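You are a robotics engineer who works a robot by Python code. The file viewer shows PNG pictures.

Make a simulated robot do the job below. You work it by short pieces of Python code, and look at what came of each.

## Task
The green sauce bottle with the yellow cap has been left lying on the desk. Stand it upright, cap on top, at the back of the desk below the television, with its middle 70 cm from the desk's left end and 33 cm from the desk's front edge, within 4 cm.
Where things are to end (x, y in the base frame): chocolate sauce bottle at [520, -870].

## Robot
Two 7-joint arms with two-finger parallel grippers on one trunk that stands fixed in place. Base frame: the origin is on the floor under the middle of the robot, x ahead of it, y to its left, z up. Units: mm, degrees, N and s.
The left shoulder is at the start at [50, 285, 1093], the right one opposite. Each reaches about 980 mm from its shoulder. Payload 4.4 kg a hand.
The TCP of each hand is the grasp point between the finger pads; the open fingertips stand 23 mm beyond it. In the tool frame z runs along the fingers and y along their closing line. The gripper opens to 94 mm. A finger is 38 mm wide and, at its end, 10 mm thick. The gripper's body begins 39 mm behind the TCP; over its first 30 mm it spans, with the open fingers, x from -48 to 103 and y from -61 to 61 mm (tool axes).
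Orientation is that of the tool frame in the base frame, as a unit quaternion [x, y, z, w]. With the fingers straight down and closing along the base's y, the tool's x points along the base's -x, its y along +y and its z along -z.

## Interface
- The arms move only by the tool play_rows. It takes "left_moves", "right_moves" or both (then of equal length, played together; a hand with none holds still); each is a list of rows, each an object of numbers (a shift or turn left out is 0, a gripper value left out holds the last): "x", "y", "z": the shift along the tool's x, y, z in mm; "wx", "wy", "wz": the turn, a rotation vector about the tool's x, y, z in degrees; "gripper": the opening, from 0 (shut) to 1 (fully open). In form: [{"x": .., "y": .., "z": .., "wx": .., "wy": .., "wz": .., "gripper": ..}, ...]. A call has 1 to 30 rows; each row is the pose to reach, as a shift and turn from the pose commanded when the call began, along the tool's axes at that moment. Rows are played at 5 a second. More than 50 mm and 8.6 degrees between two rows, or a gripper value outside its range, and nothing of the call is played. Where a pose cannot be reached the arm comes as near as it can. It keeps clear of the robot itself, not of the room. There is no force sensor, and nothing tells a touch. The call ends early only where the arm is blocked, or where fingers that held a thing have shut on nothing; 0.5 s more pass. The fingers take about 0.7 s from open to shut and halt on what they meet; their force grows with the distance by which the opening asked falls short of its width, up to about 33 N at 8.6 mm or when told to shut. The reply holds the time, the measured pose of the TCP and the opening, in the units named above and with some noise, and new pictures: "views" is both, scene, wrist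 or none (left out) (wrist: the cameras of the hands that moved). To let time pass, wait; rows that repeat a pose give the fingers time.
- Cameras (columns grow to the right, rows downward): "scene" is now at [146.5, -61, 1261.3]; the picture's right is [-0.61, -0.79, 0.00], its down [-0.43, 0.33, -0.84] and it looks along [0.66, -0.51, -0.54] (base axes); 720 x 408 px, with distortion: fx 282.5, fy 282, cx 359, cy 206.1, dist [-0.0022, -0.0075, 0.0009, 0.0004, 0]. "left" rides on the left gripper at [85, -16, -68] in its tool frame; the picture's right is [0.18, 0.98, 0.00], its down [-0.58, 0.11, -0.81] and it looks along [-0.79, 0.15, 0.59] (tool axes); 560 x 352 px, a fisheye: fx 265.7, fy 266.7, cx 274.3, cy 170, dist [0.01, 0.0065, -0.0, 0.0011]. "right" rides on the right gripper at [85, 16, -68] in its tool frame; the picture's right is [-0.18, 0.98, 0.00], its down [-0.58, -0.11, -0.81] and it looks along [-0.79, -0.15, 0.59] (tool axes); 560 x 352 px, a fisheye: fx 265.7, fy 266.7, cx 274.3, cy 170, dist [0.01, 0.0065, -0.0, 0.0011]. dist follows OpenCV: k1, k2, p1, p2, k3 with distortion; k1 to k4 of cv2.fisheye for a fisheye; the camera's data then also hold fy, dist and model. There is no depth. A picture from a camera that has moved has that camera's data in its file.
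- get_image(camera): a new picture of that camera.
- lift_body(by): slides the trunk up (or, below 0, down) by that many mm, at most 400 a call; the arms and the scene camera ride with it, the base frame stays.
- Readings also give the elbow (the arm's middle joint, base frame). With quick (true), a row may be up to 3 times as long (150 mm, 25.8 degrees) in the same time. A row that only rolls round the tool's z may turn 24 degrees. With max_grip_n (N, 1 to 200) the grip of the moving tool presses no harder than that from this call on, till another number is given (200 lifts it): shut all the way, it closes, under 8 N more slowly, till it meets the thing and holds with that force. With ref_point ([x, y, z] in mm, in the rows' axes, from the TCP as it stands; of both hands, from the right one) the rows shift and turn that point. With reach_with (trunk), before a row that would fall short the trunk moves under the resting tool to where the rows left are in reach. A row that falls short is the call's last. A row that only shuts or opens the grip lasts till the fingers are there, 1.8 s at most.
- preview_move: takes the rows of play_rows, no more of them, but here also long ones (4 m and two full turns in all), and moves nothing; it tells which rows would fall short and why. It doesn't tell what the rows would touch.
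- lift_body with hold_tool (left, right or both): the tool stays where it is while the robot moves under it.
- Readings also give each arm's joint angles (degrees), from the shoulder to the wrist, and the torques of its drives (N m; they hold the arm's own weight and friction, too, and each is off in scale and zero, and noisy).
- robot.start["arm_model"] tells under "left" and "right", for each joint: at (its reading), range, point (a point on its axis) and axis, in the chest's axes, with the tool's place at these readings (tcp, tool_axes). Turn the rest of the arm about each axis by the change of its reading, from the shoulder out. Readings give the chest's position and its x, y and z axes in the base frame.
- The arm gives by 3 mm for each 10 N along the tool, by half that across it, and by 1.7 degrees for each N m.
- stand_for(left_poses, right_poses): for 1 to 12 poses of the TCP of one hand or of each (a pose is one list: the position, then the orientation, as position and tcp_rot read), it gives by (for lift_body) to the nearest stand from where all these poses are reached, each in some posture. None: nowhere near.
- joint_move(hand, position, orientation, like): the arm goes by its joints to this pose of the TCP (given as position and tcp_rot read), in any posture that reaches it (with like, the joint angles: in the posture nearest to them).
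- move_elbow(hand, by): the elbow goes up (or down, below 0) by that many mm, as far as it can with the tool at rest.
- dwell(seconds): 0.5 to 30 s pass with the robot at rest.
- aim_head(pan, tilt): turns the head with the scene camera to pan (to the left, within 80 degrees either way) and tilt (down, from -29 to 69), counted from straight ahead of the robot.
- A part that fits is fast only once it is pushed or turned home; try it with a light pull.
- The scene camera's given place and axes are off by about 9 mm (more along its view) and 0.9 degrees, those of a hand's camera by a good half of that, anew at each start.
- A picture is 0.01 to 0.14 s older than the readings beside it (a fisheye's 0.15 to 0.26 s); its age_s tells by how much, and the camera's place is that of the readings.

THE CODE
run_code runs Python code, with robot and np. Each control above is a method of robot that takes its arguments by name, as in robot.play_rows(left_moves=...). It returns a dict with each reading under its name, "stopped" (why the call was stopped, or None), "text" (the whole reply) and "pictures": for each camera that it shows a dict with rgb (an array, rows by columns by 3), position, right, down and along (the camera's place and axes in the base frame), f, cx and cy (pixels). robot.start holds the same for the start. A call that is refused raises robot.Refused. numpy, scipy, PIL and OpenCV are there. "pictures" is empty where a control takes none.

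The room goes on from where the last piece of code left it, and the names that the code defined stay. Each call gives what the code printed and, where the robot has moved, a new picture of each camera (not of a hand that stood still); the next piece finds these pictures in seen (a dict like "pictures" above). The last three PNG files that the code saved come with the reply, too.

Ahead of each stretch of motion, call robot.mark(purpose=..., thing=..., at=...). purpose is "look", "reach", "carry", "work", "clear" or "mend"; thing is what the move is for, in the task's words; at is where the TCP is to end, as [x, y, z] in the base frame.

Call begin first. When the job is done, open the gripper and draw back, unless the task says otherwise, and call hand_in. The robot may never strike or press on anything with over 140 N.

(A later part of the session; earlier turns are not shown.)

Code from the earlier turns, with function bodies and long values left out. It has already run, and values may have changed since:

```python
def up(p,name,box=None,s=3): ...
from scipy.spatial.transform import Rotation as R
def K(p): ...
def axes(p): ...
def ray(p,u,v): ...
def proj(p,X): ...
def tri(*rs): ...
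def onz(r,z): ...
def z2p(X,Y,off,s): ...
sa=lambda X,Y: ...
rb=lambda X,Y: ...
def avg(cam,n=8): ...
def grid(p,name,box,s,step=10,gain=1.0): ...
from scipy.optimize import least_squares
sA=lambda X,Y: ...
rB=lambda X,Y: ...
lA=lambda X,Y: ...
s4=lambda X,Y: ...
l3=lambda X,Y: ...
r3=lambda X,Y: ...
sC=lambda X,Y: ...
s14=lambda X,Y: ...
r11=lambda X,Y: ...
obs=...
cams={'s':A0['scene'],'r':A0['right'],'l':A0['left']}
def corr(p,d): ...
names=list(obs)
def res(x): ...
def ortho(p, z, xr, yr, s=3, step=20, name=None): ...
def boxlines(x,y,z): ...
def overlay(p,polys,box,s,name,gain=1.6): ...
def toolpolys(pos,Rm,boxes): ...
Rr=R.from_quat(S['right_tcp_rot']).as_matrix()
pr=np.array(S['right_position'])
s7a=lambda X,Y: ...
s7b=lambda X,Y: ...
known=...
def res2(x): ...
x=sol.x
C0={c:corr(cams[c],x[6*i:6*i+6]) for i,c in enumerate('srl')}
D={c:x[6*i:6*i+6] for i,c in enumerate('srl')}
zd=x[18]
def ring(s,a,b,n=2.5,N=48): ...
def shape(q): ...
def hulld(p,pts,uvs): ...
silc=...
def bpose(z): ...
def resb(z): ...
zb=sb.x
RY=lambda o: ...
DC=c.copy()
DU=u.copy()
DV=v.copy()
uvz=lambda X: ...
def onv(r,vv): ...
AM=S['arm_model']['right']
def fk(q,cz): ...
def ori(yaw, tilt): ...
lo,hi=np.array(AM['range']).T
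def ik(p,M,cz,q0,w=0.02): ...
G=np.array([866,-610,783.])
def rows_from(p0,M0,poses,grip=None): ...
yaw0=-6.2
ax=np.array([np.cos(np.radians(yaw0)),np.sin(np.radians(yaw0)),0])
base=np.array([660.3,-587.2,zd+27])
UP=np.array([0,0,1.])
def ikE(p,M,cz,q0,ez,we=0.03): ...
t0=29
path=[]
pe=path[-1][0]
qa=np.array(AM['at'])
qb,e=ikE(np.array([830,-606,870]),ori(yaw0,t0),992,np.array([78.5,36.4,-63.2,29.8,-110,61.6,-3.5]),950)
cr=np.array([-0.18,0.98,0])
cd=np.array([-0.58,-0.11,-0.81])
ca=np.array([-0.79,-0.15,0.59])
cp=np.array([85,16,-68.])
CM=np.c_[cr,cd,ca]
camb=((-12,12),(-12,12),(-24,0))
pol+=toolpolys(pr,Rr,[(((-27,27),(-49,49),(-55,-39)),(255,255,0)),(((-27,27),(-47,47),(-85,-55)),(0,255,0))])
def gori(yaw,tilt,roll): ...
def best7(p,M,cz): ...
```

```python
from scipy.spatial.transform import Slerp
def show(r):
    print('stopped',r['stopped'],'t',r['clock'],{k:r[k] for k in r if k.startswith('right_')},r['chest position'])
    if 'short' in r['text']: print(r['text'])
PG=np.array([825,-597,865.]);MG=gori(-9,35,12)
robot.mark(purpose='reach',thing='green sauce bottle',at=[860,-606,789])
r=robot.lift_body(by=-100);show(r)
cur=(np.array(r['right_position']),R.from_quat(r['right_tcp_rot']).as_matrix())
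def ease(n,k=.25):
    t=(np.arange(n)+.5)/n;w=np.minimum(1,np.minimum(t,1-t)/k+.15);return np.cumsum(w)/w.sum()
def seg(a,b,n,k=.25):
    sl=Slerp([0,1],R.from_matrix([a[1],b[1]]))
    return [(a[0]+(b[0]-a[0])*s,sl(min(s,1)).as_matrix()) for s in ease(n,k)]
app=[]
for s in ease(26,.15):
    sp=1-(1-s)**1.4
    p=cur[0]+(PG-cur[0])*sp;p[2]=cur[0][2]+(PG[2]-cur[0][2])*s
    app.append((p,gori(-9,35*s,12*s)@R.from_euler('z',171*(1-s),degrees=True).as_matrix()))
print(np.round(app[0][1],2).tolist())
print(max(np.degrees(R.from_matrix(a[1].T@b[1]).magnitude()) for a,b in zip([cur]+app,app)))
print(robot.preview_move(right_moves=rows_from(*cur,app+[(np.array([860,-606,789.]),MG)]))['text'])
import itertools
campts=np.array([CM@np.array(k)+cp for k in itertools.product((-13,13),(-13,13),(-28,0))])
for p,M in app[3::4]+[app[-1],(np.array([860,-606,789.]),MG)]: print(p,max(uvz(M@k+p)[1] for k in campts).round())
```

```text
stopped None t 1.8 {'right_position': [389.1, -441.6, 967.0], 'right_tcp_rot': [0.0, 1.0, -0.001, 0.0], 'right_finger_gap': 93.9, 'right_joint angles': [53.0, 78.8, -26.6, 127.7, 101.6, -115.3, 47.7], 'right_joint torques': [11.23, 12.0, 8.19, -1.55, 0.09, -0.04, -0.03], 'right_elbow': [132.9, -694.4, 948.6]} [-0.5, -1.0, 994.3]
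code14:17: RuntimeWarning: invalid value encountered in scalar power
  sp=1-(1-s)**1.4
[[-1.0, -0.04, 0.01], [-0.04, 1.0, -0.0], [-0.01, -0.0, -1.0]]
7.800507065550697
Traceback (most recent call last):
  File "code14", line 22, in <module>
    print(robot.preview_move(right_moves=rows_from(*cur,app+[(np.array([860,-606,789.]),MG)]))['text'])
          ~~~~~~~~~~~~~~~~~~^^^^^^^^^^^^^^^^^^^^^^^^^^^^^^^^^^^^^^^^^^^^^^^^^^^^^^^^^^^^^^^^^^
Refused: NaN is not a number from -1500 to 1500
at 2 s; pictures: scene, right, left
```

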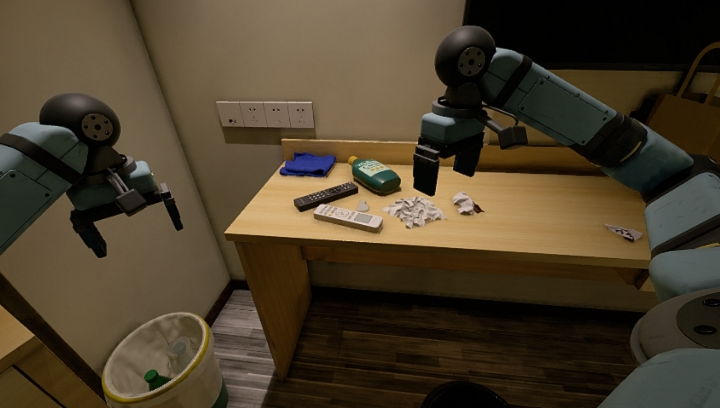

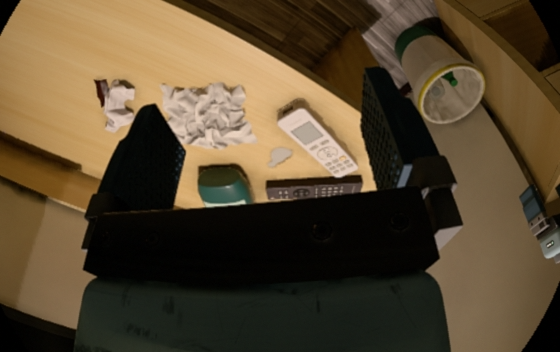

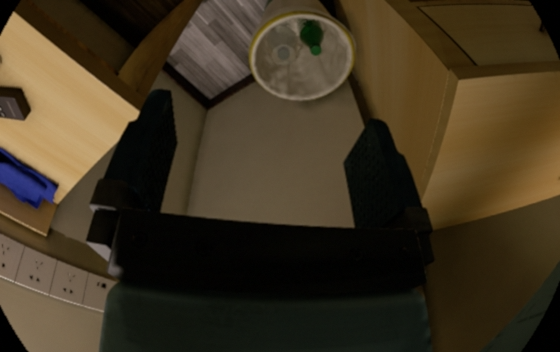

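```python
A1={c:avg(c,6) for c in('scene','right','left')};R1=r
def ease(n,k=.25):
    t=(np.arange(n)+.5)/n;w=np.minimum(1,np.minimum(t,1-t)/k+.15);return np.clip(np.cumsum(w)/w.sum(),0,1)
app=[]
for s in ease(26,.15):
    sp=1-(1-s)**1.4
    p=cur[0]+(PG-cur[0])*sp;p[2]=cur[0][2]+(PG[2]-cur[0][2])*s**1.5
    app.append((p,gori(-9,35*s,12*s)@R.from_euler('z',171*(1-s),degrees=True).as_matrix()))
print(robot.preview_move(right_moves=rows_from(*cur,app+[(np.array([860,-606,789.]),MG)]))['text'])
import itertools
campts=np.array([CM@np.array(k)+cp for k in itertools.product((-13,13),(-13,13),(-28,0))])
for p,M in app[3::4]+[app[-1],(np.array([860,-606,789.]),MG)]: print(p,max(uvz(M@k+p)[1] for k in campts).round(),min(uvz(M@k+p)[2] for k in campts).round())
o,M=bpose(zb);B,Cp=shape(zb[3:]);pol=[(k@M.T+o,(255,0,0)) for k in B+Cp]
W=lambda a,b,z:np.r_[(DC+a*DU+b*DV)[:2],z]
pol+=[(np.array([W(a,vv,z) for a in np.linspace(0,1200,40)]),(0,255,255)) for vv,z in[(0,zd),(433,zd),(433,830)]]
overlay(corr(A1['scene'],D['s']),pol,(210,50,600,260),4,'a.png',1.3)
```

```text
scene [ 146.3  -60.8 1161.7] [0. 0. 0.] [0.6649, -0.5123, -0.5436]
right [ 304.7 -426.9 1035.4] [0. 0. 0.] [0.7912, -0.1501, -0.5929]
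left [558.4 -26.5 975.2] [0. 0. 0.] [0.7923, 0.1471, -0.5922]
every row is in reach
[ 456.  -465.4  963.2] -40.0 1014.0
[ 552.2 -499.8  951.5] 86.0 999.0
[ 639.6 -530.9  935.5] 214.0 989.0
[ 716.3 -558.3  916.1] 318.0 986.0
[ 779.7 -580.9  893.8] 380.0 983.0
[ 821.  -595.6  870.3] 402.0 971.0
[ 825. -597.  865.] 399.0 965.0
[ 860. -606.  789.] 430.0 889.0
at 2 s; pictures: scene, a.png
```

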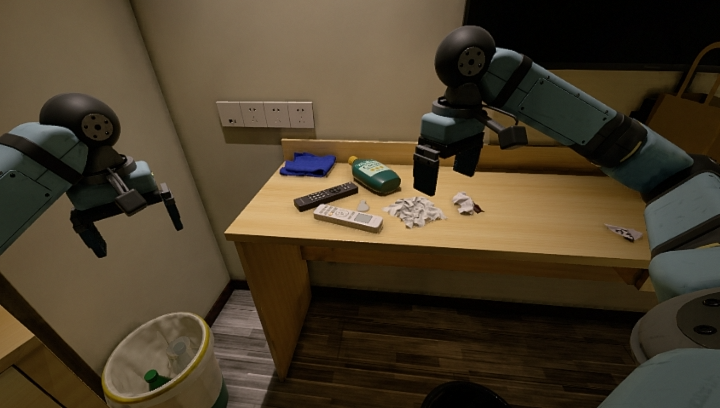

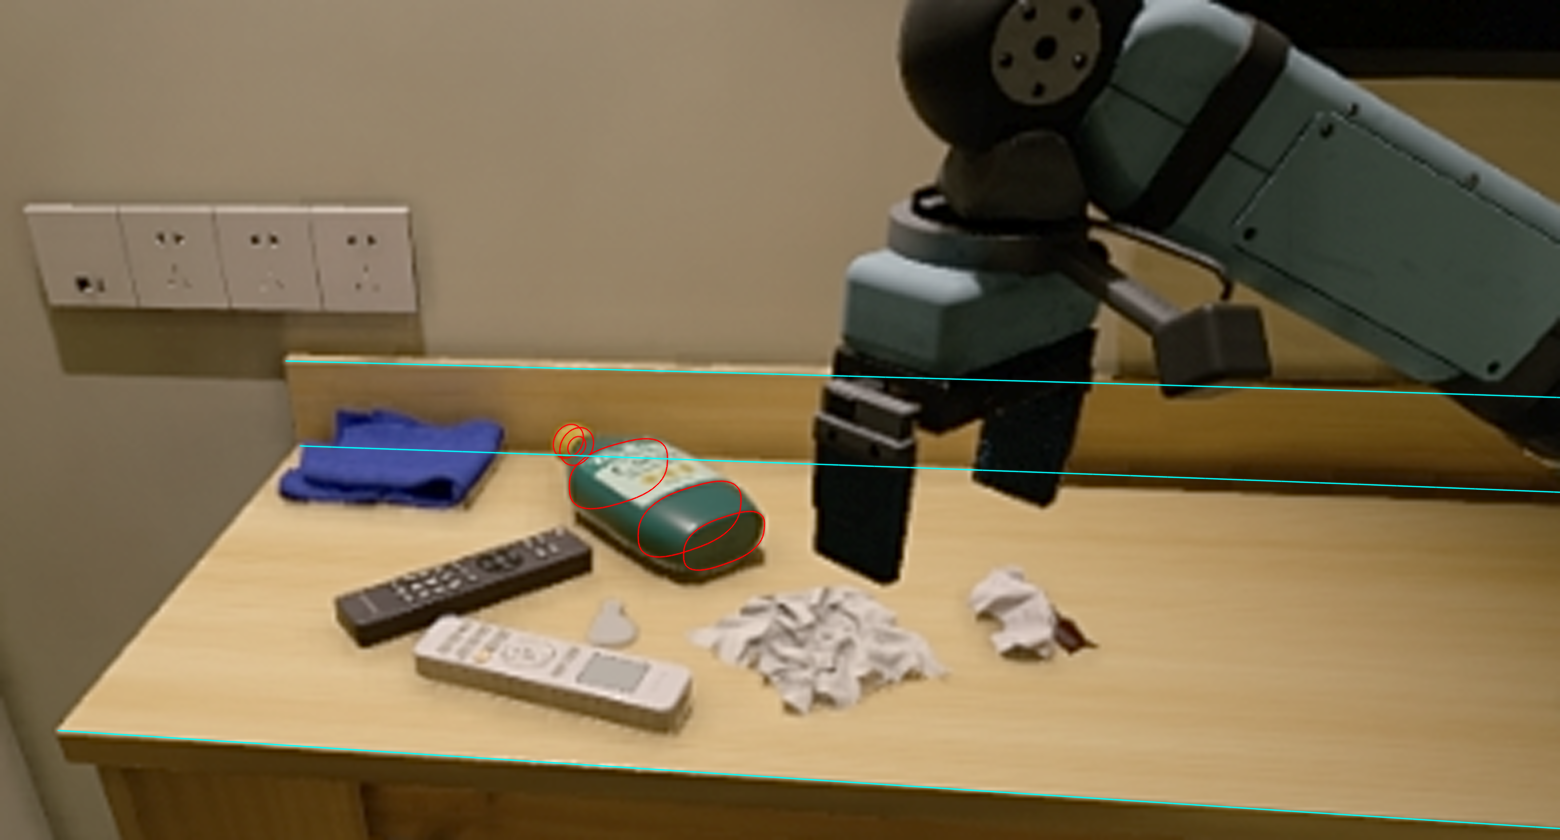

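```python
robot.mark(purpose='reach',thing='green sauce bottle',at=[860,-606,789])
r=robot.play_rows(right_moves=rows_from(*cur,app,np.maximum(.52,np.linspace(1,.1,len(app)))));show(r)
cur=app[-1];R2=r
def meas(r): return np.array(r['right_position']),R.from_quat(r['right_tcp_rot']).as_matrix()
m=meas(r);print(m[0]-cur[0],np.degrees(R.from_matrix(cur[1].T@m[1]).as_rotvec()))
A2={c:avg(c,6) for c in('scene','right','left')}
overlay(corr(A2['right'],D['r']),pol,(0,0,560,352),3,'a.png',1.3)
overlay(corr(A2['scene'],D['s']),[],(280,70,440,210),7,'b.png',1.8)
```

```text
stopped None t 7.5 {'right_position': [825.8, -597.1, 862.8], 'right_tcp_rot': [0.949, -0.044, 0.289, 0.122], 'right_finger_gap': 50.5, 'right_joint angles': [77.8, 47.4, -65.3, 56.9, 54.5, -67.5, -165.7], 'right_joint torques': [28.67, 4.75, 9.32, 2.64, -0.31, 0.3, 0.05], 'right_elbow': [344.7, -580.0, 939.5]} [-0.2, -1.0, 994.8]
[ 0.8 -0.1 -2.2] [ 0.1 -0.2  0.1]
scene [ 146.7  -60.9 1162.2] [0. 0. 0.] [0.6646, -0.5122, -0.544]
right [ 858.1 -596.6  969.3] [0. 0. 0.] [-0.3143, 0.0015, -0.9493]
left [558.3 -25.4 975.7] [0. 0. 0.] [0.7916, 0.1486, -0.5928]
at 7 s; pictures: scene, right, a.png, b.png
```

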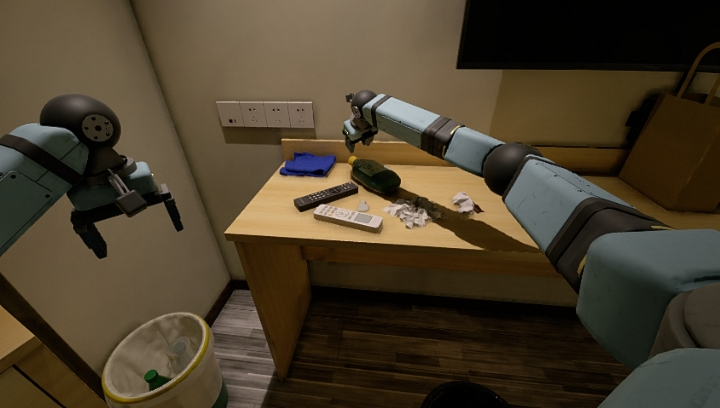

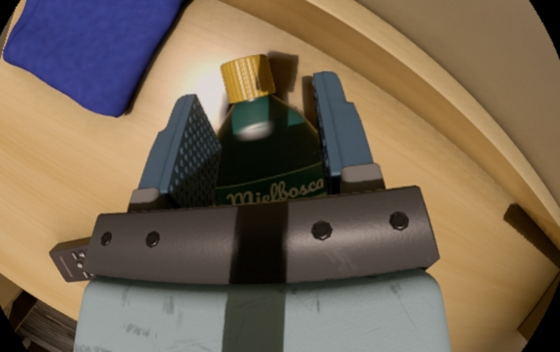

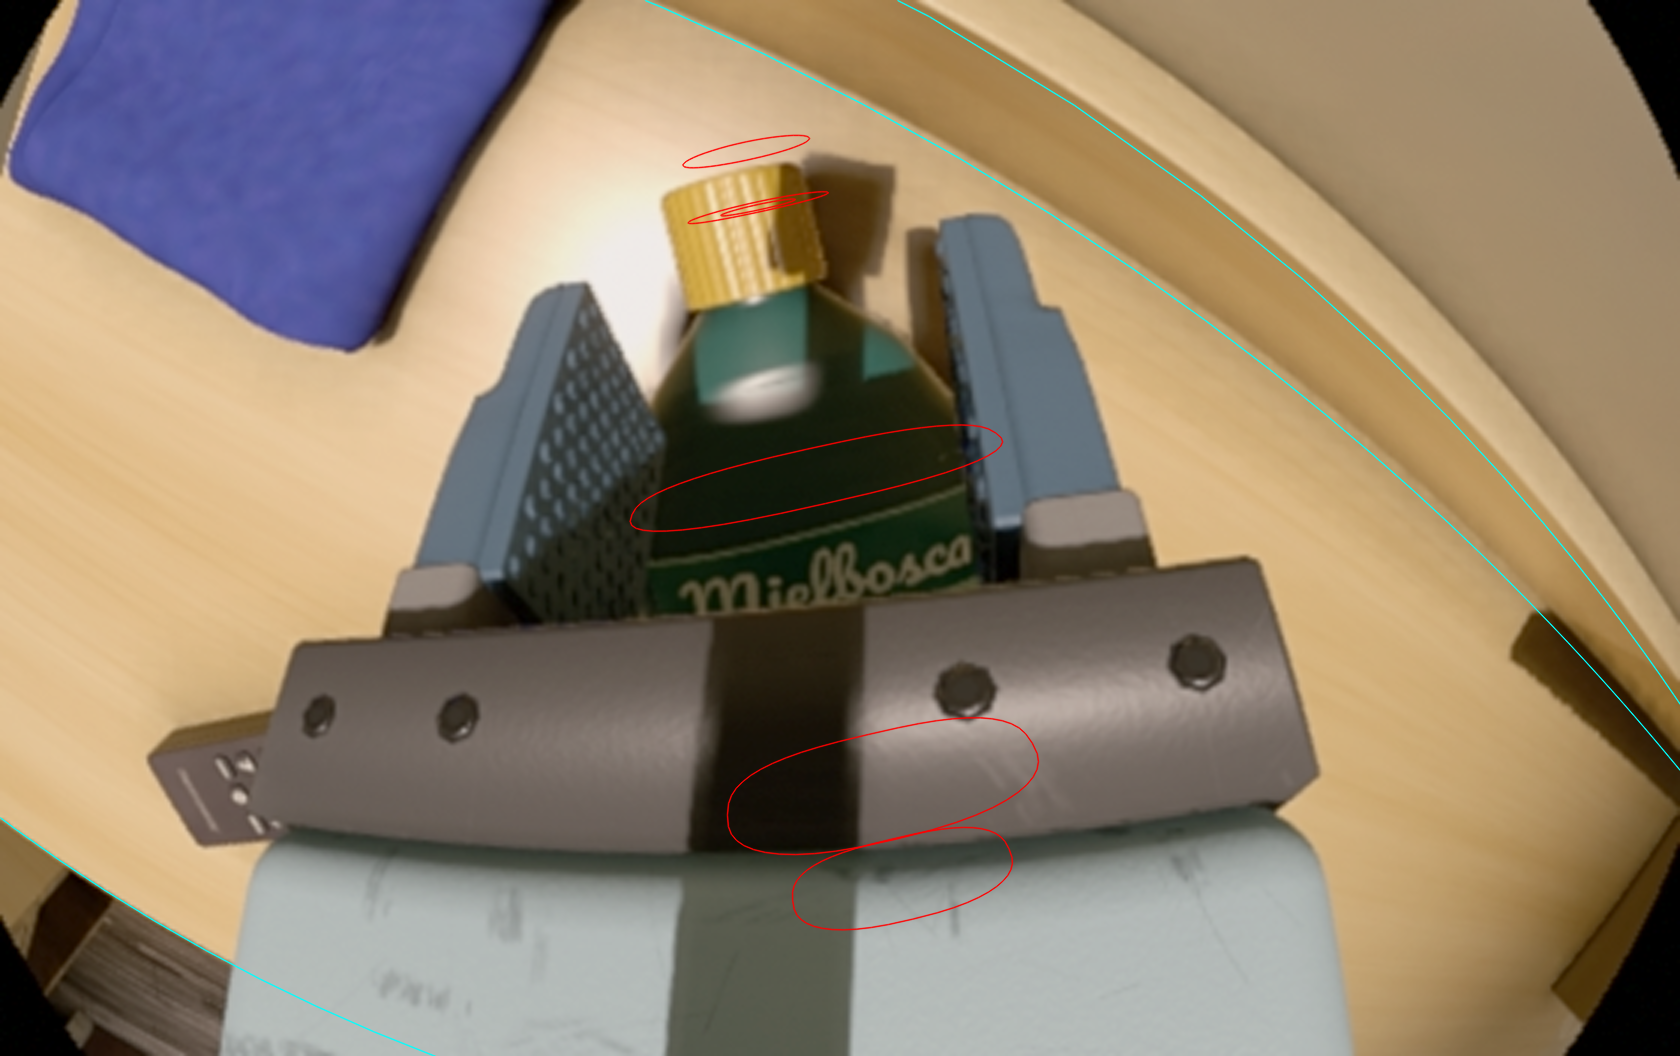

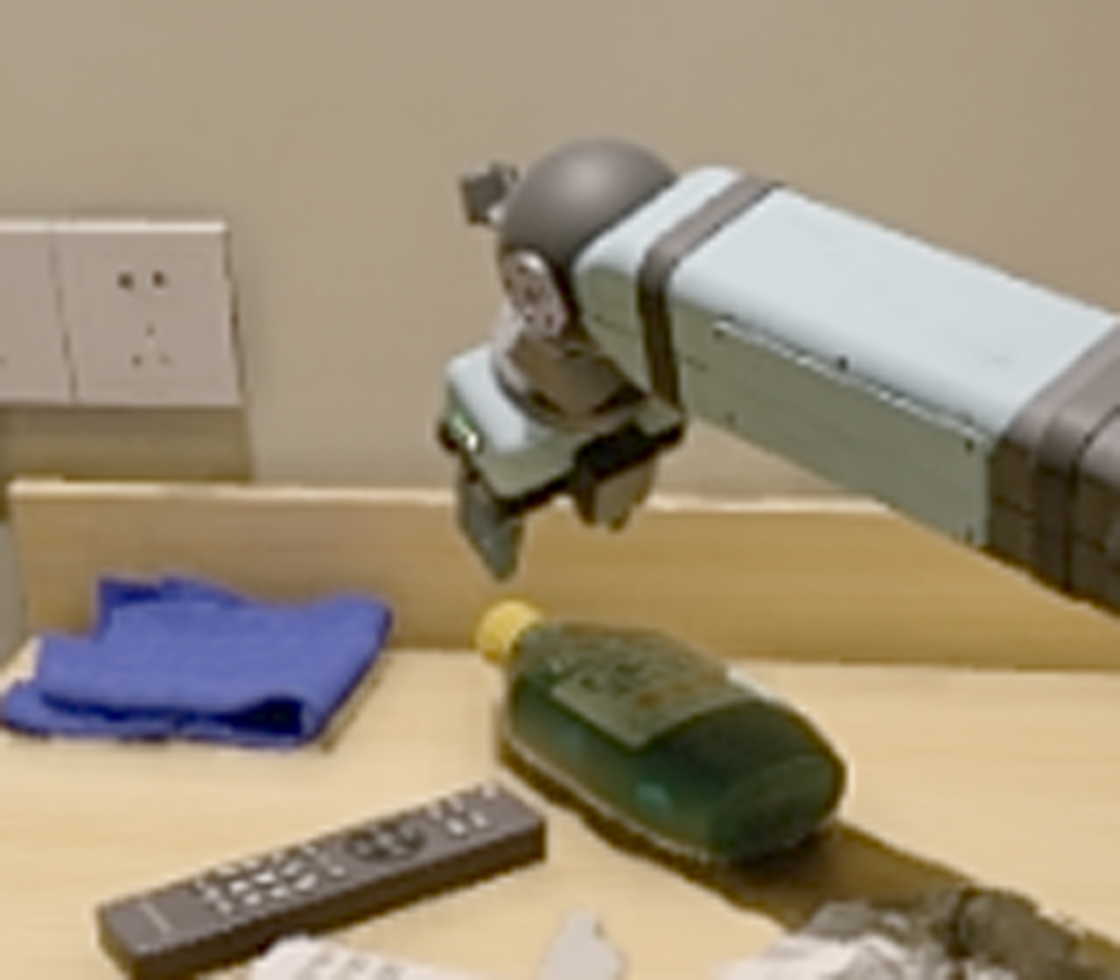

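```python
cams.update({'R':A2['right'],'S':A2['scene']})
R3=lambda X,Y:('R',z2p(X,Y,(0,0),3)); S7=lambda X,Y:('S',z2p(X,Y,(280,70),7))
obs['shadow'].append(R3(1512,657));obs['rem2'].append(R3(150,760));obs['rem1'].append(R3(202,845))
obs['sock'].append(S7(241,405));obs['sock4'].append(S7(143,280))
m2=meas(R2)
known+=[(m2[0]+m2[1]@t,o_,2.0) for t,o_ in[((19,-25.25,23),R3(586,282)),((-19,-25.25,23),R3(665,437)),((19,25.25,23),R3(939,220))]]
lines={'front':[R3(3,821),R3(120,903),R3(228,966),r3(690,0),r3(900,114),r3(1080,250),lA(440,0),lA(640,172),sC(1000,1097),sC(0,1022),sA(76,612)],
'back':[R3(652,0),R3(900,118),R3(1200,315),R3(1535,613),S7(400,648),S7(1000,667),lA(358,848),lA(2,612)],
'top':[R3(922,0),R3(1200,177),R3(1450,405),R3(1676,672),S7(100,495),S7(800,510)],
'wall':[R3(1062,0),R3(1300,165),R3(1500,352),R3(1676,562),S7(100,481),S7(800,498)]}
capsil={'R':[R3(*a)[1] for a in[(664,205),(676,255),(687,303),(700,180),(735,170),(780,163),(802,175),(814,222),(826,268),(720,305),(760,296),(800,285)]],
'S':[S7(*a)[1] for a in[(474,632),(485,607),(510,598),(535,607),(483,656)]],'r':silc['r'],'s':silc['s']}
NP=19+3*len(names)
def getc(x): return {c:corr(cams[c],x[6*'srl'.index(c.lower()):][:6]) for c in cams}
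def res3(x):
    cs=getc(x);zd=x[18];X=dict(zip(names,x[19:NP].reshape(-1,3)));r=[]
    for n in names:
        for c,uv in obs[n]: r+=list((proj(cs[c],X[n])[0]-uv)/0.6)
    r+=list(x[:6]/[5,5,8,.6,.6,.6])+list(x[6:12]/[4,4,5,.4,.4,.4])+list(x[12:18]/[4,4,5,.4,.4,.4])
    r+=[X['floor'][2]/3,X['leg'][2]/5]+[(X[n][2]-zd)/1 for n in('corner','backc','shadow','greytip')]
    for Xk,o_,sg in known: r+=list((proj(cs[o_[0]],Xk)[0]-o_[1])/sg)
    ang,vb,zt,vw=x[NP:NP+4];vv=np.array([np.cos(np.radians(ang)),np.sin(np.radians(ang)),0]);uu=np.array([vv[1],-vv[0],0])
    for n,(a,z) in{'front':(0,zd),'back':(vb,zd),'top':(vb,zt),'wall':(vw,zt)}.items():
        P=np.r_[(X['corner']+a*vv)[:2],z]
        for c,uv in lines[n]:
            o_,d=ray(cs[c],*uv);nn=np.cross(uu,P-o_);r.append(270*(nn@d)/np.linalg.norm(nn)/.8)
    cx_,cy_,cz_,cyaw,cl,crad=x[NP+4:]
    pts=np.vstack([ring(-cl/2,crad,crad,2),ring(cl/2-1.5,crad,crad,2),ring(cl/2,crad-1.5,crad-1.5,2)])@R.from_euler('z',cyaw,degrees=True).as_matrix().T+[cx_,cy_,cz_]
    for c in capsil: r+=list(np.array(hulld(cs[c],pts,capsil[c]))/.7)
    return np.array(r)
def hulld(p,pts,uvs):
    from scipy.spatial import ConvexHull
    E=ConvexHull(proj(p,pts)).equations
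    return list(-(np.array(uvs)@E[:,:2].T+E[:,2]).max(1))
s3=least_squares(res3,np.r_[x,-45,433,830,448,860,-607,775,-6,26,16],loss='soft_l1',f_scale=2);x3=s3.x
print(np.round(x3[:18].reshape(3,6),2).tolist(),x3[18],s3.cost,x3[NP:],np.sqrt(np.diag(np.linalg.inv(s3.jac.T@s3.jac)))[[18]+list(range(NP,NP+10))])
PT=dict(zip(names,x3[19:NP].reshape(-1,3)));C0=getc(x3);D={c:x3[6*i:6*i+6] for i,c in enumerate('srl')};zd=x3[18]
DC=PT['corner'];DV=np.array([np.cos(np.radians(x3[NP])),np.sin(np.radians(x3[NP])),0]);DU=np.array([DV[1],-DV[0],0])
CAP=x3[NP+4:NP+7];print('cap uvz',uvz(CAP),'goal',DC+700*DU+330*DV,PT['dot2'],uvz(PT['sock']))
ortho(C0['R'],CAP[2],(760,940),(-700,-520),6,10,'a.png');
```

```text
[[4.91, -4.25, 0.01, 0.45, 0.35, 1.11], [7.05, 4.18, 2.63, 0.23, -0.14, 0.11], [0.81, -1.26, -4.41, -0.12, 0.21, 0.3]] 748.3549092254311 79.64760742785026 [ -45.   434.7  832.2  452.1  859.2 -604.4  779.8   -4.8   27.6   16.4] [1.5 0.2 1.1 1.9 1.4 0.4 0.4 2.  1.  0.5 0.3]
cap uvz [267.1 384.6 779.8] goal [ 514.3 -871.7  749.1] [ 727.4 -592.9  803.4] [123.  440.8 873.7]
at 7 s; pictures: a.png
```

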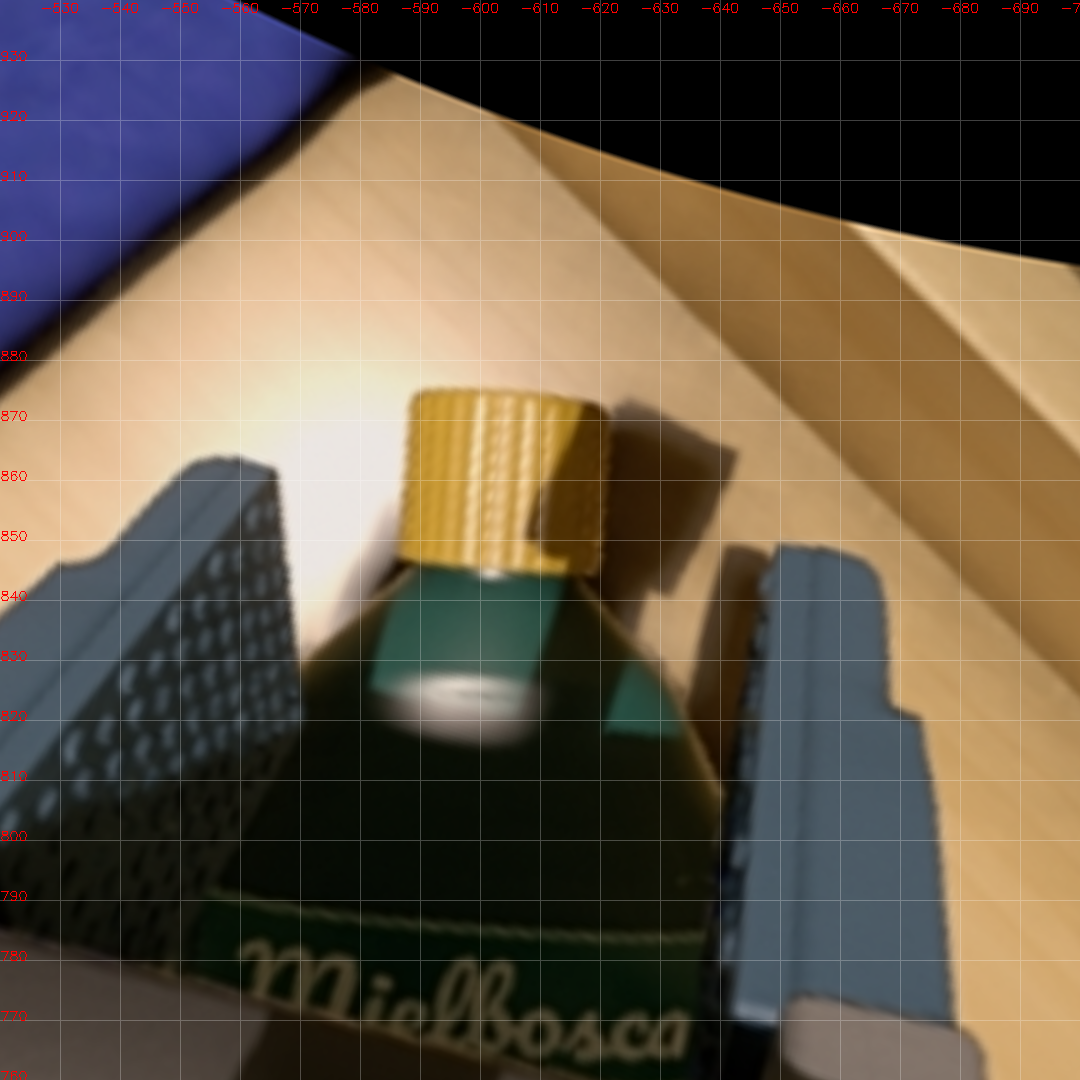

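```python
CAP=np.array([859.4,-604.4,777.8]);ZD=749.5
def Rz(a): return R.from_euler('z',a,degrees=True).as_matrix()
def Ry(a): return R.from_euler('y',a,degrees=True).as_matrix()
LB=200. # cap centre to base
prof=[(-LB,37,20),(-LB+20,44,24.5),(-LB+42,48,27.5),(-80,48,27.5),(-65,45,26.5),(-50,40,24.5),(-40,35.5,22.5),(-30,29,20),(-22,21,17),(-15,14,14)]
rings=[ring(s,a,b,2.5 if a>30 else 2.1) for s,a,b in prof]+[ring(-14,16.5,16.5,2),ring(14,16.5,16.5,2)]
BP=np.vstack(rings)
def grasp(yw,t,ro,h=13,s=3):
    return CAP+Rz(-5)[:,0]*s-gori(yw,0,ro)[:,2]*h,gori(yw,t,ro)
def hand_pts(gap):
    f=np.array(list(itertools.product((-19,19),(-gap/2-10,-gap/2,gap/2,gap/2+10),(23,)))+list(itertools.product((-19,19),(-gap/2-14,gap/2+14),(3,-39))))
    return {'fing':f,'body':np.array(list(itertools.product((-27,27),(-49,49),(-39,-85)))),'cam':campts}
def raise_path(g,yw,n=16):
    Mb=Rz(yw);rel=(Mb.T@(g[0]-CAP),Mb.T@g[1]);b0=CAP-LB*Mb[:,0];out=[]
    for s in ease(n,.2):
        Mx=Mb@Ry(-90*s);low=(BP@Mx.T)[:,2].min()
        b=b0+np.array([35,-25,0])*s
        c=b+LB*Mx[:,0];c[2]=(CAP[2]-27.5)-low+2*min(1,s*5)+14*s**4
        out.append((c+Mx@rel[0],Mx@rel[1]))
    return out
for yw,t,ro in[(-5,34,12),(-6,34,12),(-7,34,11),(-8,34,10),(-9,34,10)]:
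    g=grasp(yw,t,ro)
    cl={k:(round(max(uvz(g[1]@a+g[0])[1] for a in P)),round(min((g[1]@a+g[0])[2] for a in P))) for k,P in hand_pts(44).items()}
    print(yw,t,ro,g[0],cl,best7(*g,994),robot.preview_move(right_moves=rows_from(*cur,seg(cur,g,5)+raise_path(g,yw)))['text'])
```

```text
-5 34 12 [ 862.6 -602.   790.5] {'fing': (429, 755), 'body': (410, 797), 'cam': (430, 890)} [-181.8 -176.8 -173.3 -171.2] every row is in reach
-6 34 12 [ 862.7 -602.   790.5] {'fing': (428, 755), 'body': (410, 797), 'cam': (431, 890)} [-180.6 -175.6 -172.  -169.8] every row is in reach
-7 34 11 [ 862.7 -602.2  790.6] {'fing': (428, 755), 'body': (410, 798), 'cam': (433, 890)} [-179.6 -174.6 -171.1 -169. ] every row is in reach
-8 34 10 [ 862.7 -602.4  790.6] {'fing': (428, 756), 'body': (410, 799), 'cam': (434, 891)} [-178.5 -173.6 -170.2 -168.2] every row is in reach
-9 34 10 [ 862.7 -602.4  790.6] {'fing': (428, 756), 'body': (410, 799), 'cam': (435, 891)} [-177.4 -172.4 -168.9 -166.8] every row is in reach
at 7 s; pictures: scene
```

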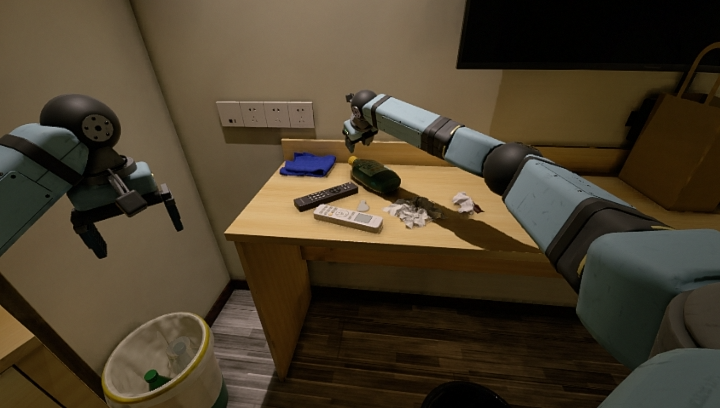

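```python
cur=(cur[0]+np.array([.9,-.1,-1.9]),cur[1])
YW=-7;g=grasp(YW,34,11)
wp=(g[0]-g[1][:,2]*45,g[1])
des=[]
sl=Slerp([0,1],R.from_matrix([cur[1],g[1]]))
for s in(.2,.55,1): des.append((cur[0]+(wp[0]-cur[0])*s,sl(s).as_matrix()))
for d in(30,17,8,2.5,0): des.append((g[0]-g[1][:,2]*d,g[1]))
robot.mark(purpose='reach',thing='green sauce bottle',at=[float(a) for a in g[0]])
r=robot.play_rows(right_moves=rows_from(*cur,des,.46));show(r);cur=des[-1];R3r=r
def err(r):
    m=meas(r);print('err',m[0]-cur[0],np.degrees(R.from_matrix(cur[1].T@m[1]).as_rotvec()))
err(r)
A3={c:avg(c,4) for c in('scene','right')}
pol=[(k@Rz(-5).T+CAP,(255,0,0)) for k in rings[-6:]]
overlay(corr(A3['right'],D['r']),pol,(0,0,560,352),3,'a.png',1.3)
overlay(corr(A3['scene'],D['s']),[],(300,90,430,210),8,'b.png',1.8)
```

```text
stopped None t 9.2 {'right_position': [862.8, -601.2, 793.4], 'right_tcp_rot': [0.952, -0.03, 0.285, 0.11], 'right_finger_gap': 43.6, 'right_joint angles': [77.8, 40.4, -71.5, 41.4, 60.8, -57.5, -172.3], 'right_joint torques': [27.05, 3.25, 6.35, 1.76, 0.01, 0.26, -0.02], 'right_elbow': [374.9, -541.0, 929.8]} [-0.7, -0.8, 994.0]
err [0.1 1.  2.8] [-0.1  0.  -0. ]
scene [ 146.1  -60.6 1161.5] [0. 0. 0.] [0.665, -0.5125, -0.5433]
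right [ 897.1 -601.9  899.1] [0. 0. 0.] [-0.3279, 0.0075, -0.9447]
at 9 s; pictures: scene, right, a.png, b.png
```

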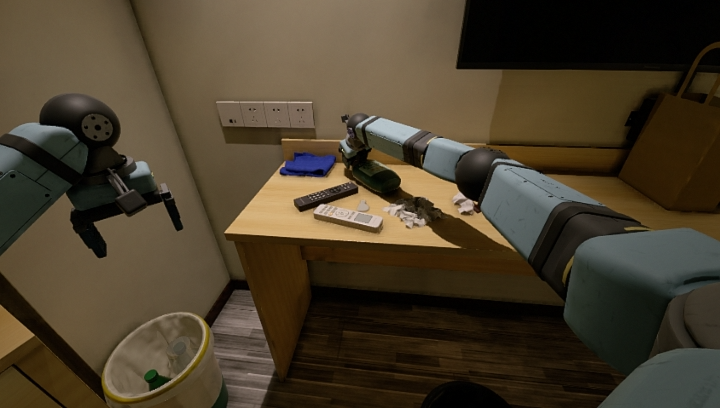

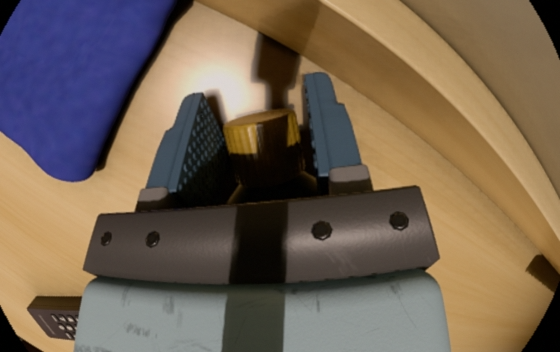

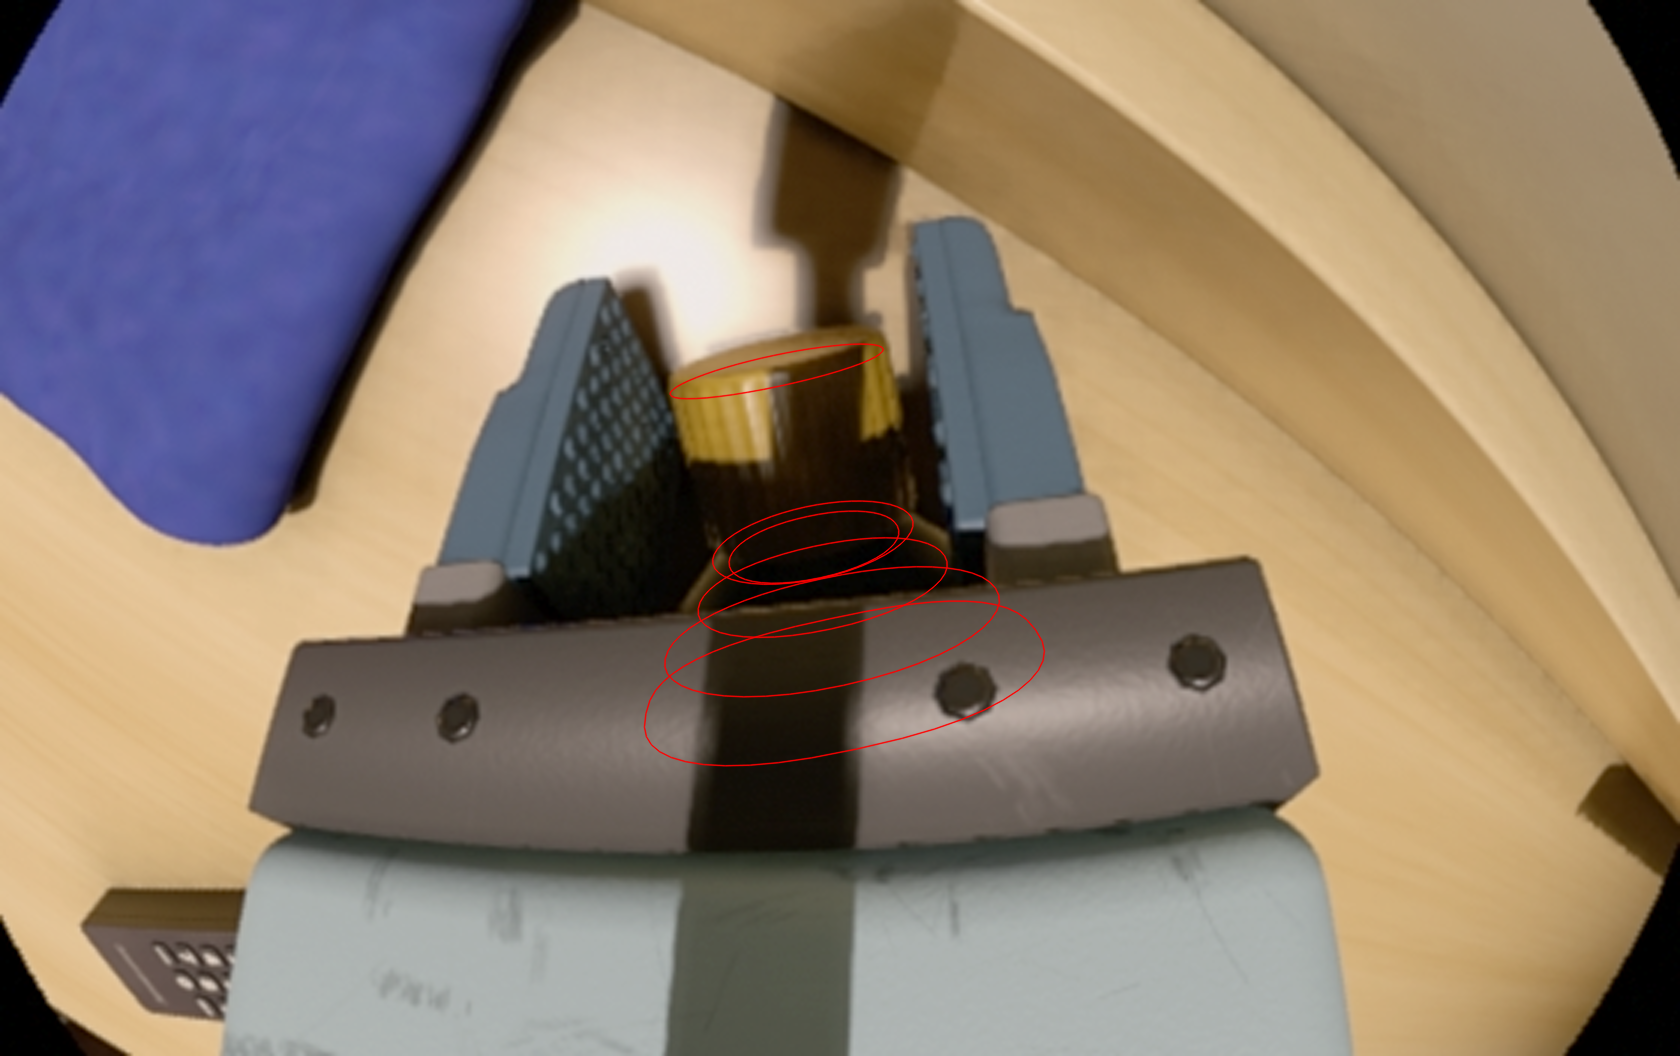

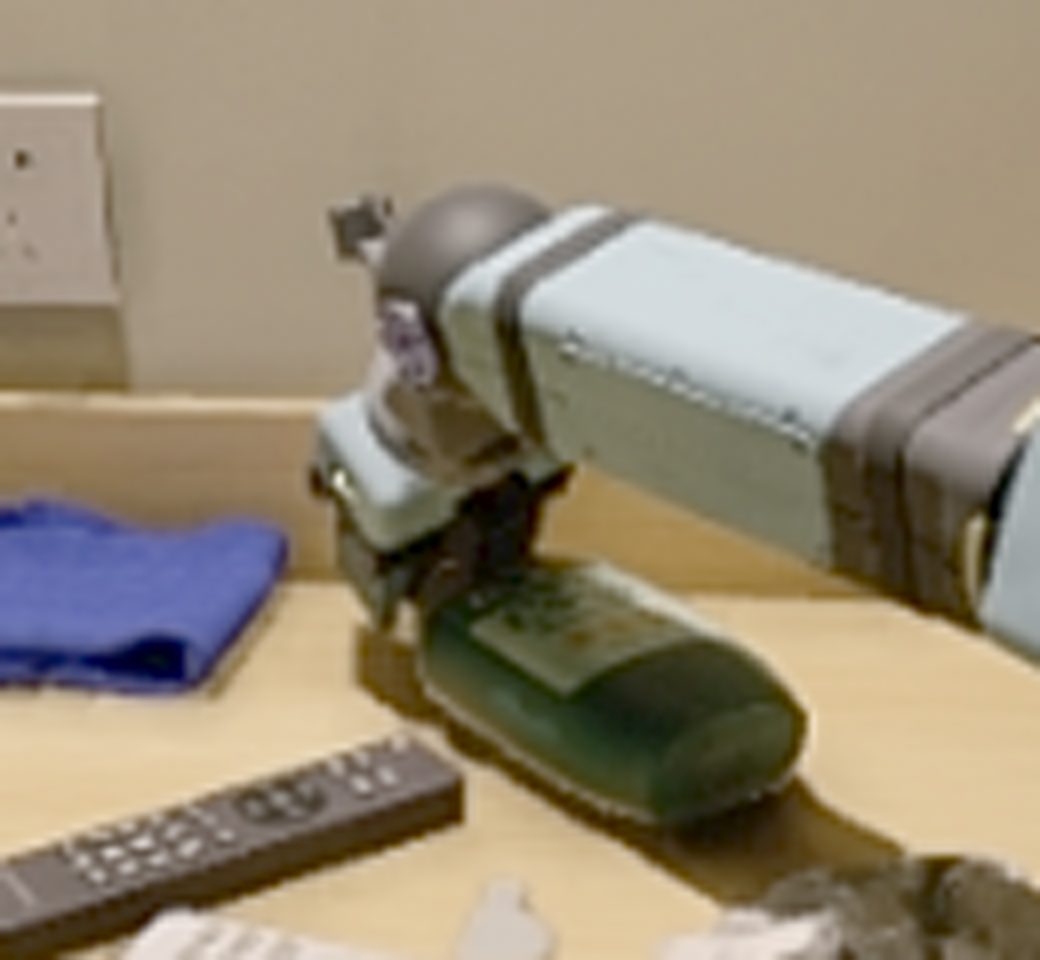

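```python
r=robot.play_rows(right_moves=[{'gripper':0}]);show(r);err(r);R4=r
A4={c:avg(c,4) for c in('scene','right')}
overlay(corr(A4['right'],D['r']),[],(130,40,430,240),5,'a.png',2)
pol=[(k@Rz(YW).T+CAP,(255,0,0)) for k in (rings[0],rings[2],rings[3])]
overlay(corr(A4['scene'],D['s']),pol,(300,90,430,210),8,'b.png',1.8)
```

```text
stopped None t 10.2 {'right_position': [862.7, -601.4, 793.0], 'right_tcp_rot': [0.952, -0.03, 0.283, 0.108], 'right_finger_gap': 32.3, 'right_joint angles': [77.8, 40.3, -71.3, 41.2, 61.0, -57.7, -172.7], 'right_joint torques': [27.51, 3.93, 6.17, 2.45, -0.02, 0.34, 0.15], 'right_elbow': [375.0, -541.5, 926.7]} [-0.6, -0.9, 993.9]
err [0.  0.8 2.4] [ 0.1 -0.2  0. ]
scene [ 146.2  -60.7 1161.4] [0. 0. 0.] [0.6649, -0.5124, -0.5434]
right [ 896.6 -602.1  897.8] [0. 0. 0.] [-0.3328, 0.009, -0.9429]
at 10 s; pictures: scene, right, a.png, b.png
```

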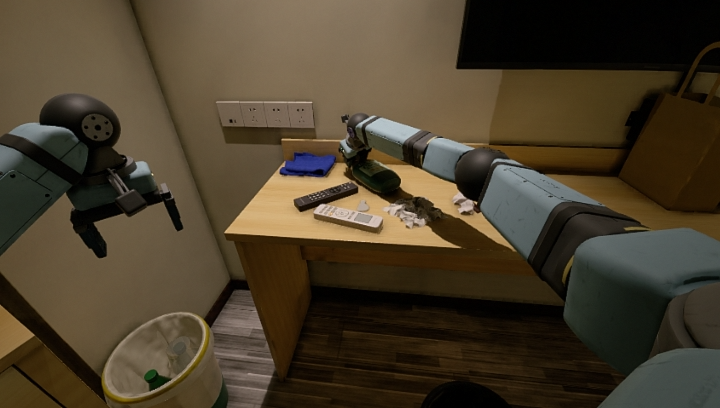

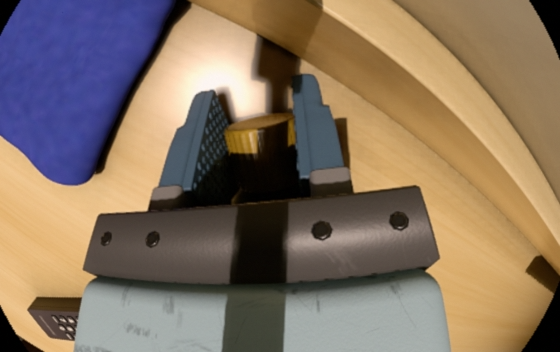

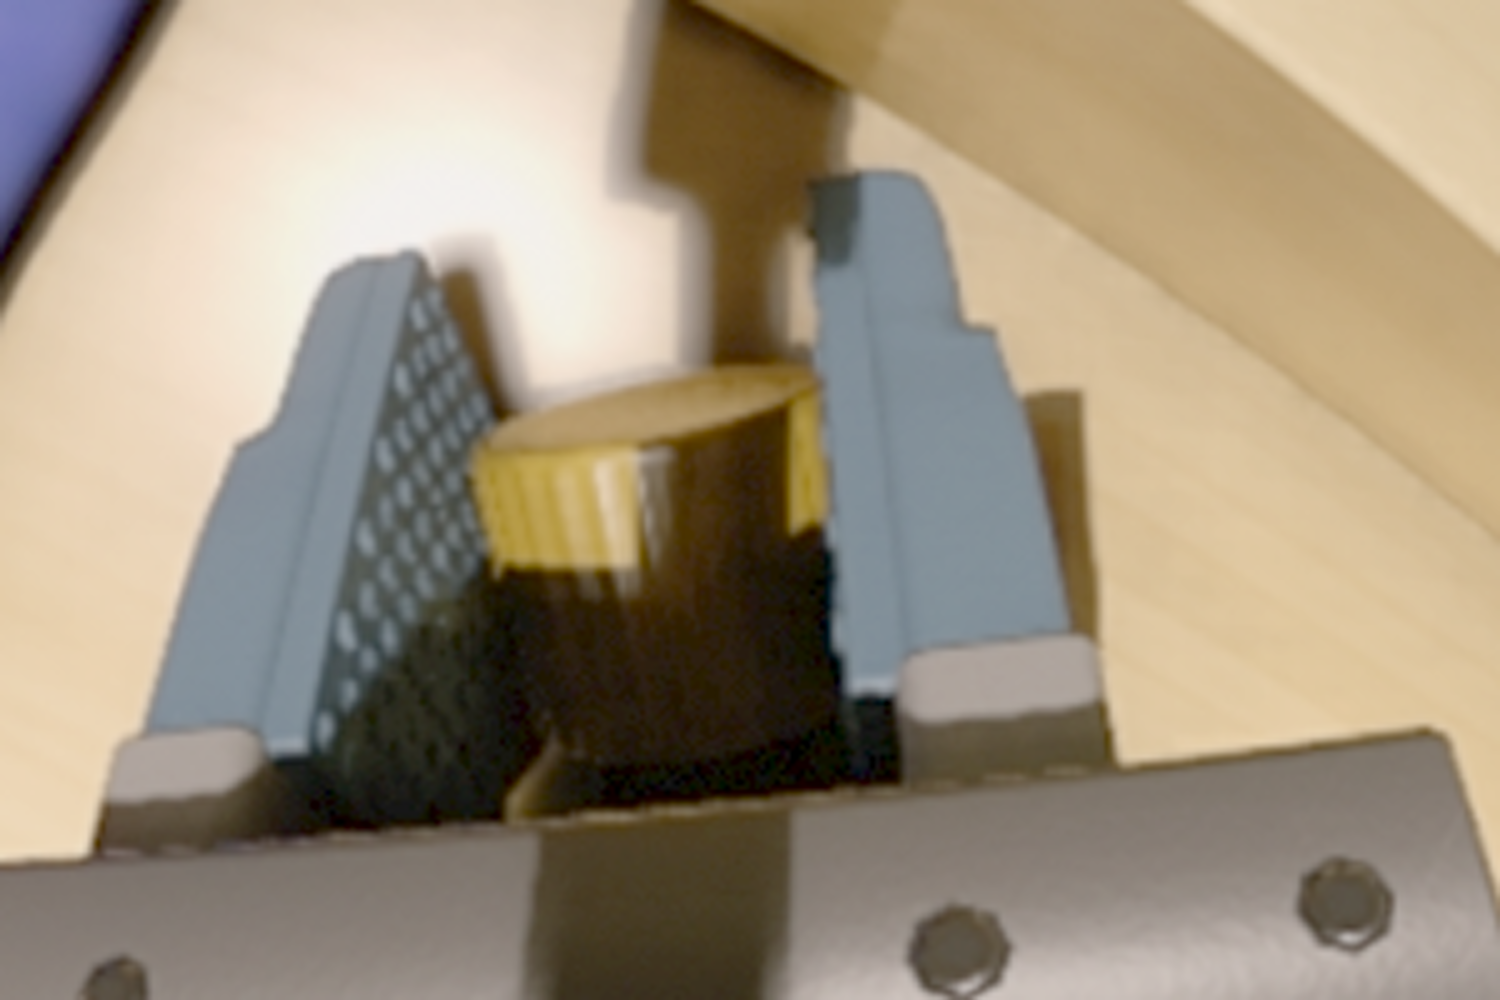

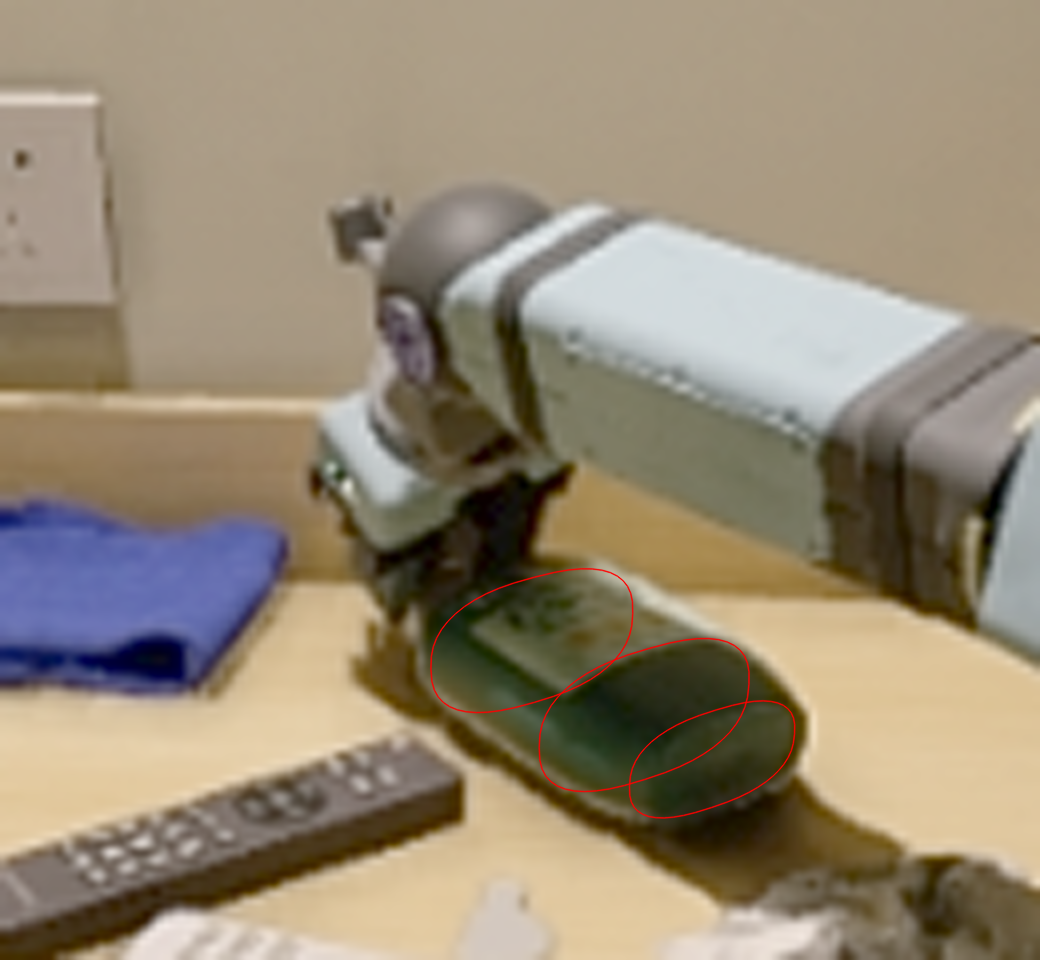

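```python
def simulate(q,path,cz=994,every=2):
    q=np.array(q,float)
    for i,(p,M) in enumerate(path):
        q,e=ik(p,M,cz,q,.05)
        if i%every==every-1: pts=fk(q,cz)[2];print(i,p,q,round(e,1),'elb',uvz(pts[3]),'wr',uvz(pts[5]))
    return q
simulate(R1['right_joint angles'],app,every=13);print(R2['right_joint angles'])
rp=raise_path(g,YW,18)
q=simulate(R4['right_joint angles'],rp)
```

```text
12 [ 659.8 -538.1  930.9] [  69.8   59.4  -48.2   88.4   63.9 -101.1  -68. ] 0.0 elb [710.4  -9.4 928.4] wr [ 376.9  147.9 1084.6]
25 [ 825. -597.  865.] [  77.1   47.3  -63.5   57.3   53.3  -68.2 -165.9] 0.0 elb [616.7   3.2 936.2] wr [318.4 263.9 994.8]
[77.8, 47.4, -65.3, 56.9, 54.5, -67.5, -165.7]
1 [ 862.8 -603.4  805. ] [  77.2   42.8  -71.1   45.9   58.3  -53.9 -168.6] 0.0 elb [583.   1. 929.] wr [306.3 290.5 928.4]
3 [ 857.8 -605.2  838.8] [  76.1   47.8  -70.2   55.2   51.2  -47.1 -159.6] 0.0 elb [620.3   2.1 929.4] wr [324.3 271.5 941. ]
5 [ 844.8 -606.3  875.1] [  73.9   52.7  -67.7   64.3   40.   -40.7 -148. ] 0.0 elb [657.8  -0.6 926.6] wr [345.4 248.8 950.3]
7 [ 824.7 -606.5  906.4] [  69.2   56.9  -62.5   72.4   24.5  -35.8 -134.4] 0.0 elb [691.4  -7.5 915.8] wr [367.4 225.1 951.4]
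9 [ 798.4 -606.   931.8] [  61.2   59.7  -53.7   79.5    5.5  -32.7 -119.3] 0.0 elb [720.2 -18.6 895.6] wr [389.2 201.4 944.8]
11 [ 767.2 -604.9  950.8] [  50.4   60.7  -41.9   85.5  -15.9  -31.1 -103.3] 0.0 elb [743.1 -33.9 867. ] wr [410.1 179.1 931.3]
13 [ 732.7 -603.3  963. ] [ 38.7  59.6 -29.3  90.2 -38.8 -30.9 -86.7] 0.0 elb [759.  -53.2 832.7] wr [428.9 159.3 911.7]
15 [ 699.2 -601.7  968.5] [ 30.2  58.2 -21.2  93.3 -60.4 -33.3 -69.5] 0.0 elb [771.2 -71.3 806.8] wr [443.9 144.1 889.8]
17 [ 683.5 -600.9  969.3] [ 27.2  58.1 -19.2  94.4 -69.4 -36.2 -61.6] 0.0 elb [777.6 -78.1 800.2] wr [449.9 138.4 878.7]
at 10 s; pictures: none, as the robot has not moved
```

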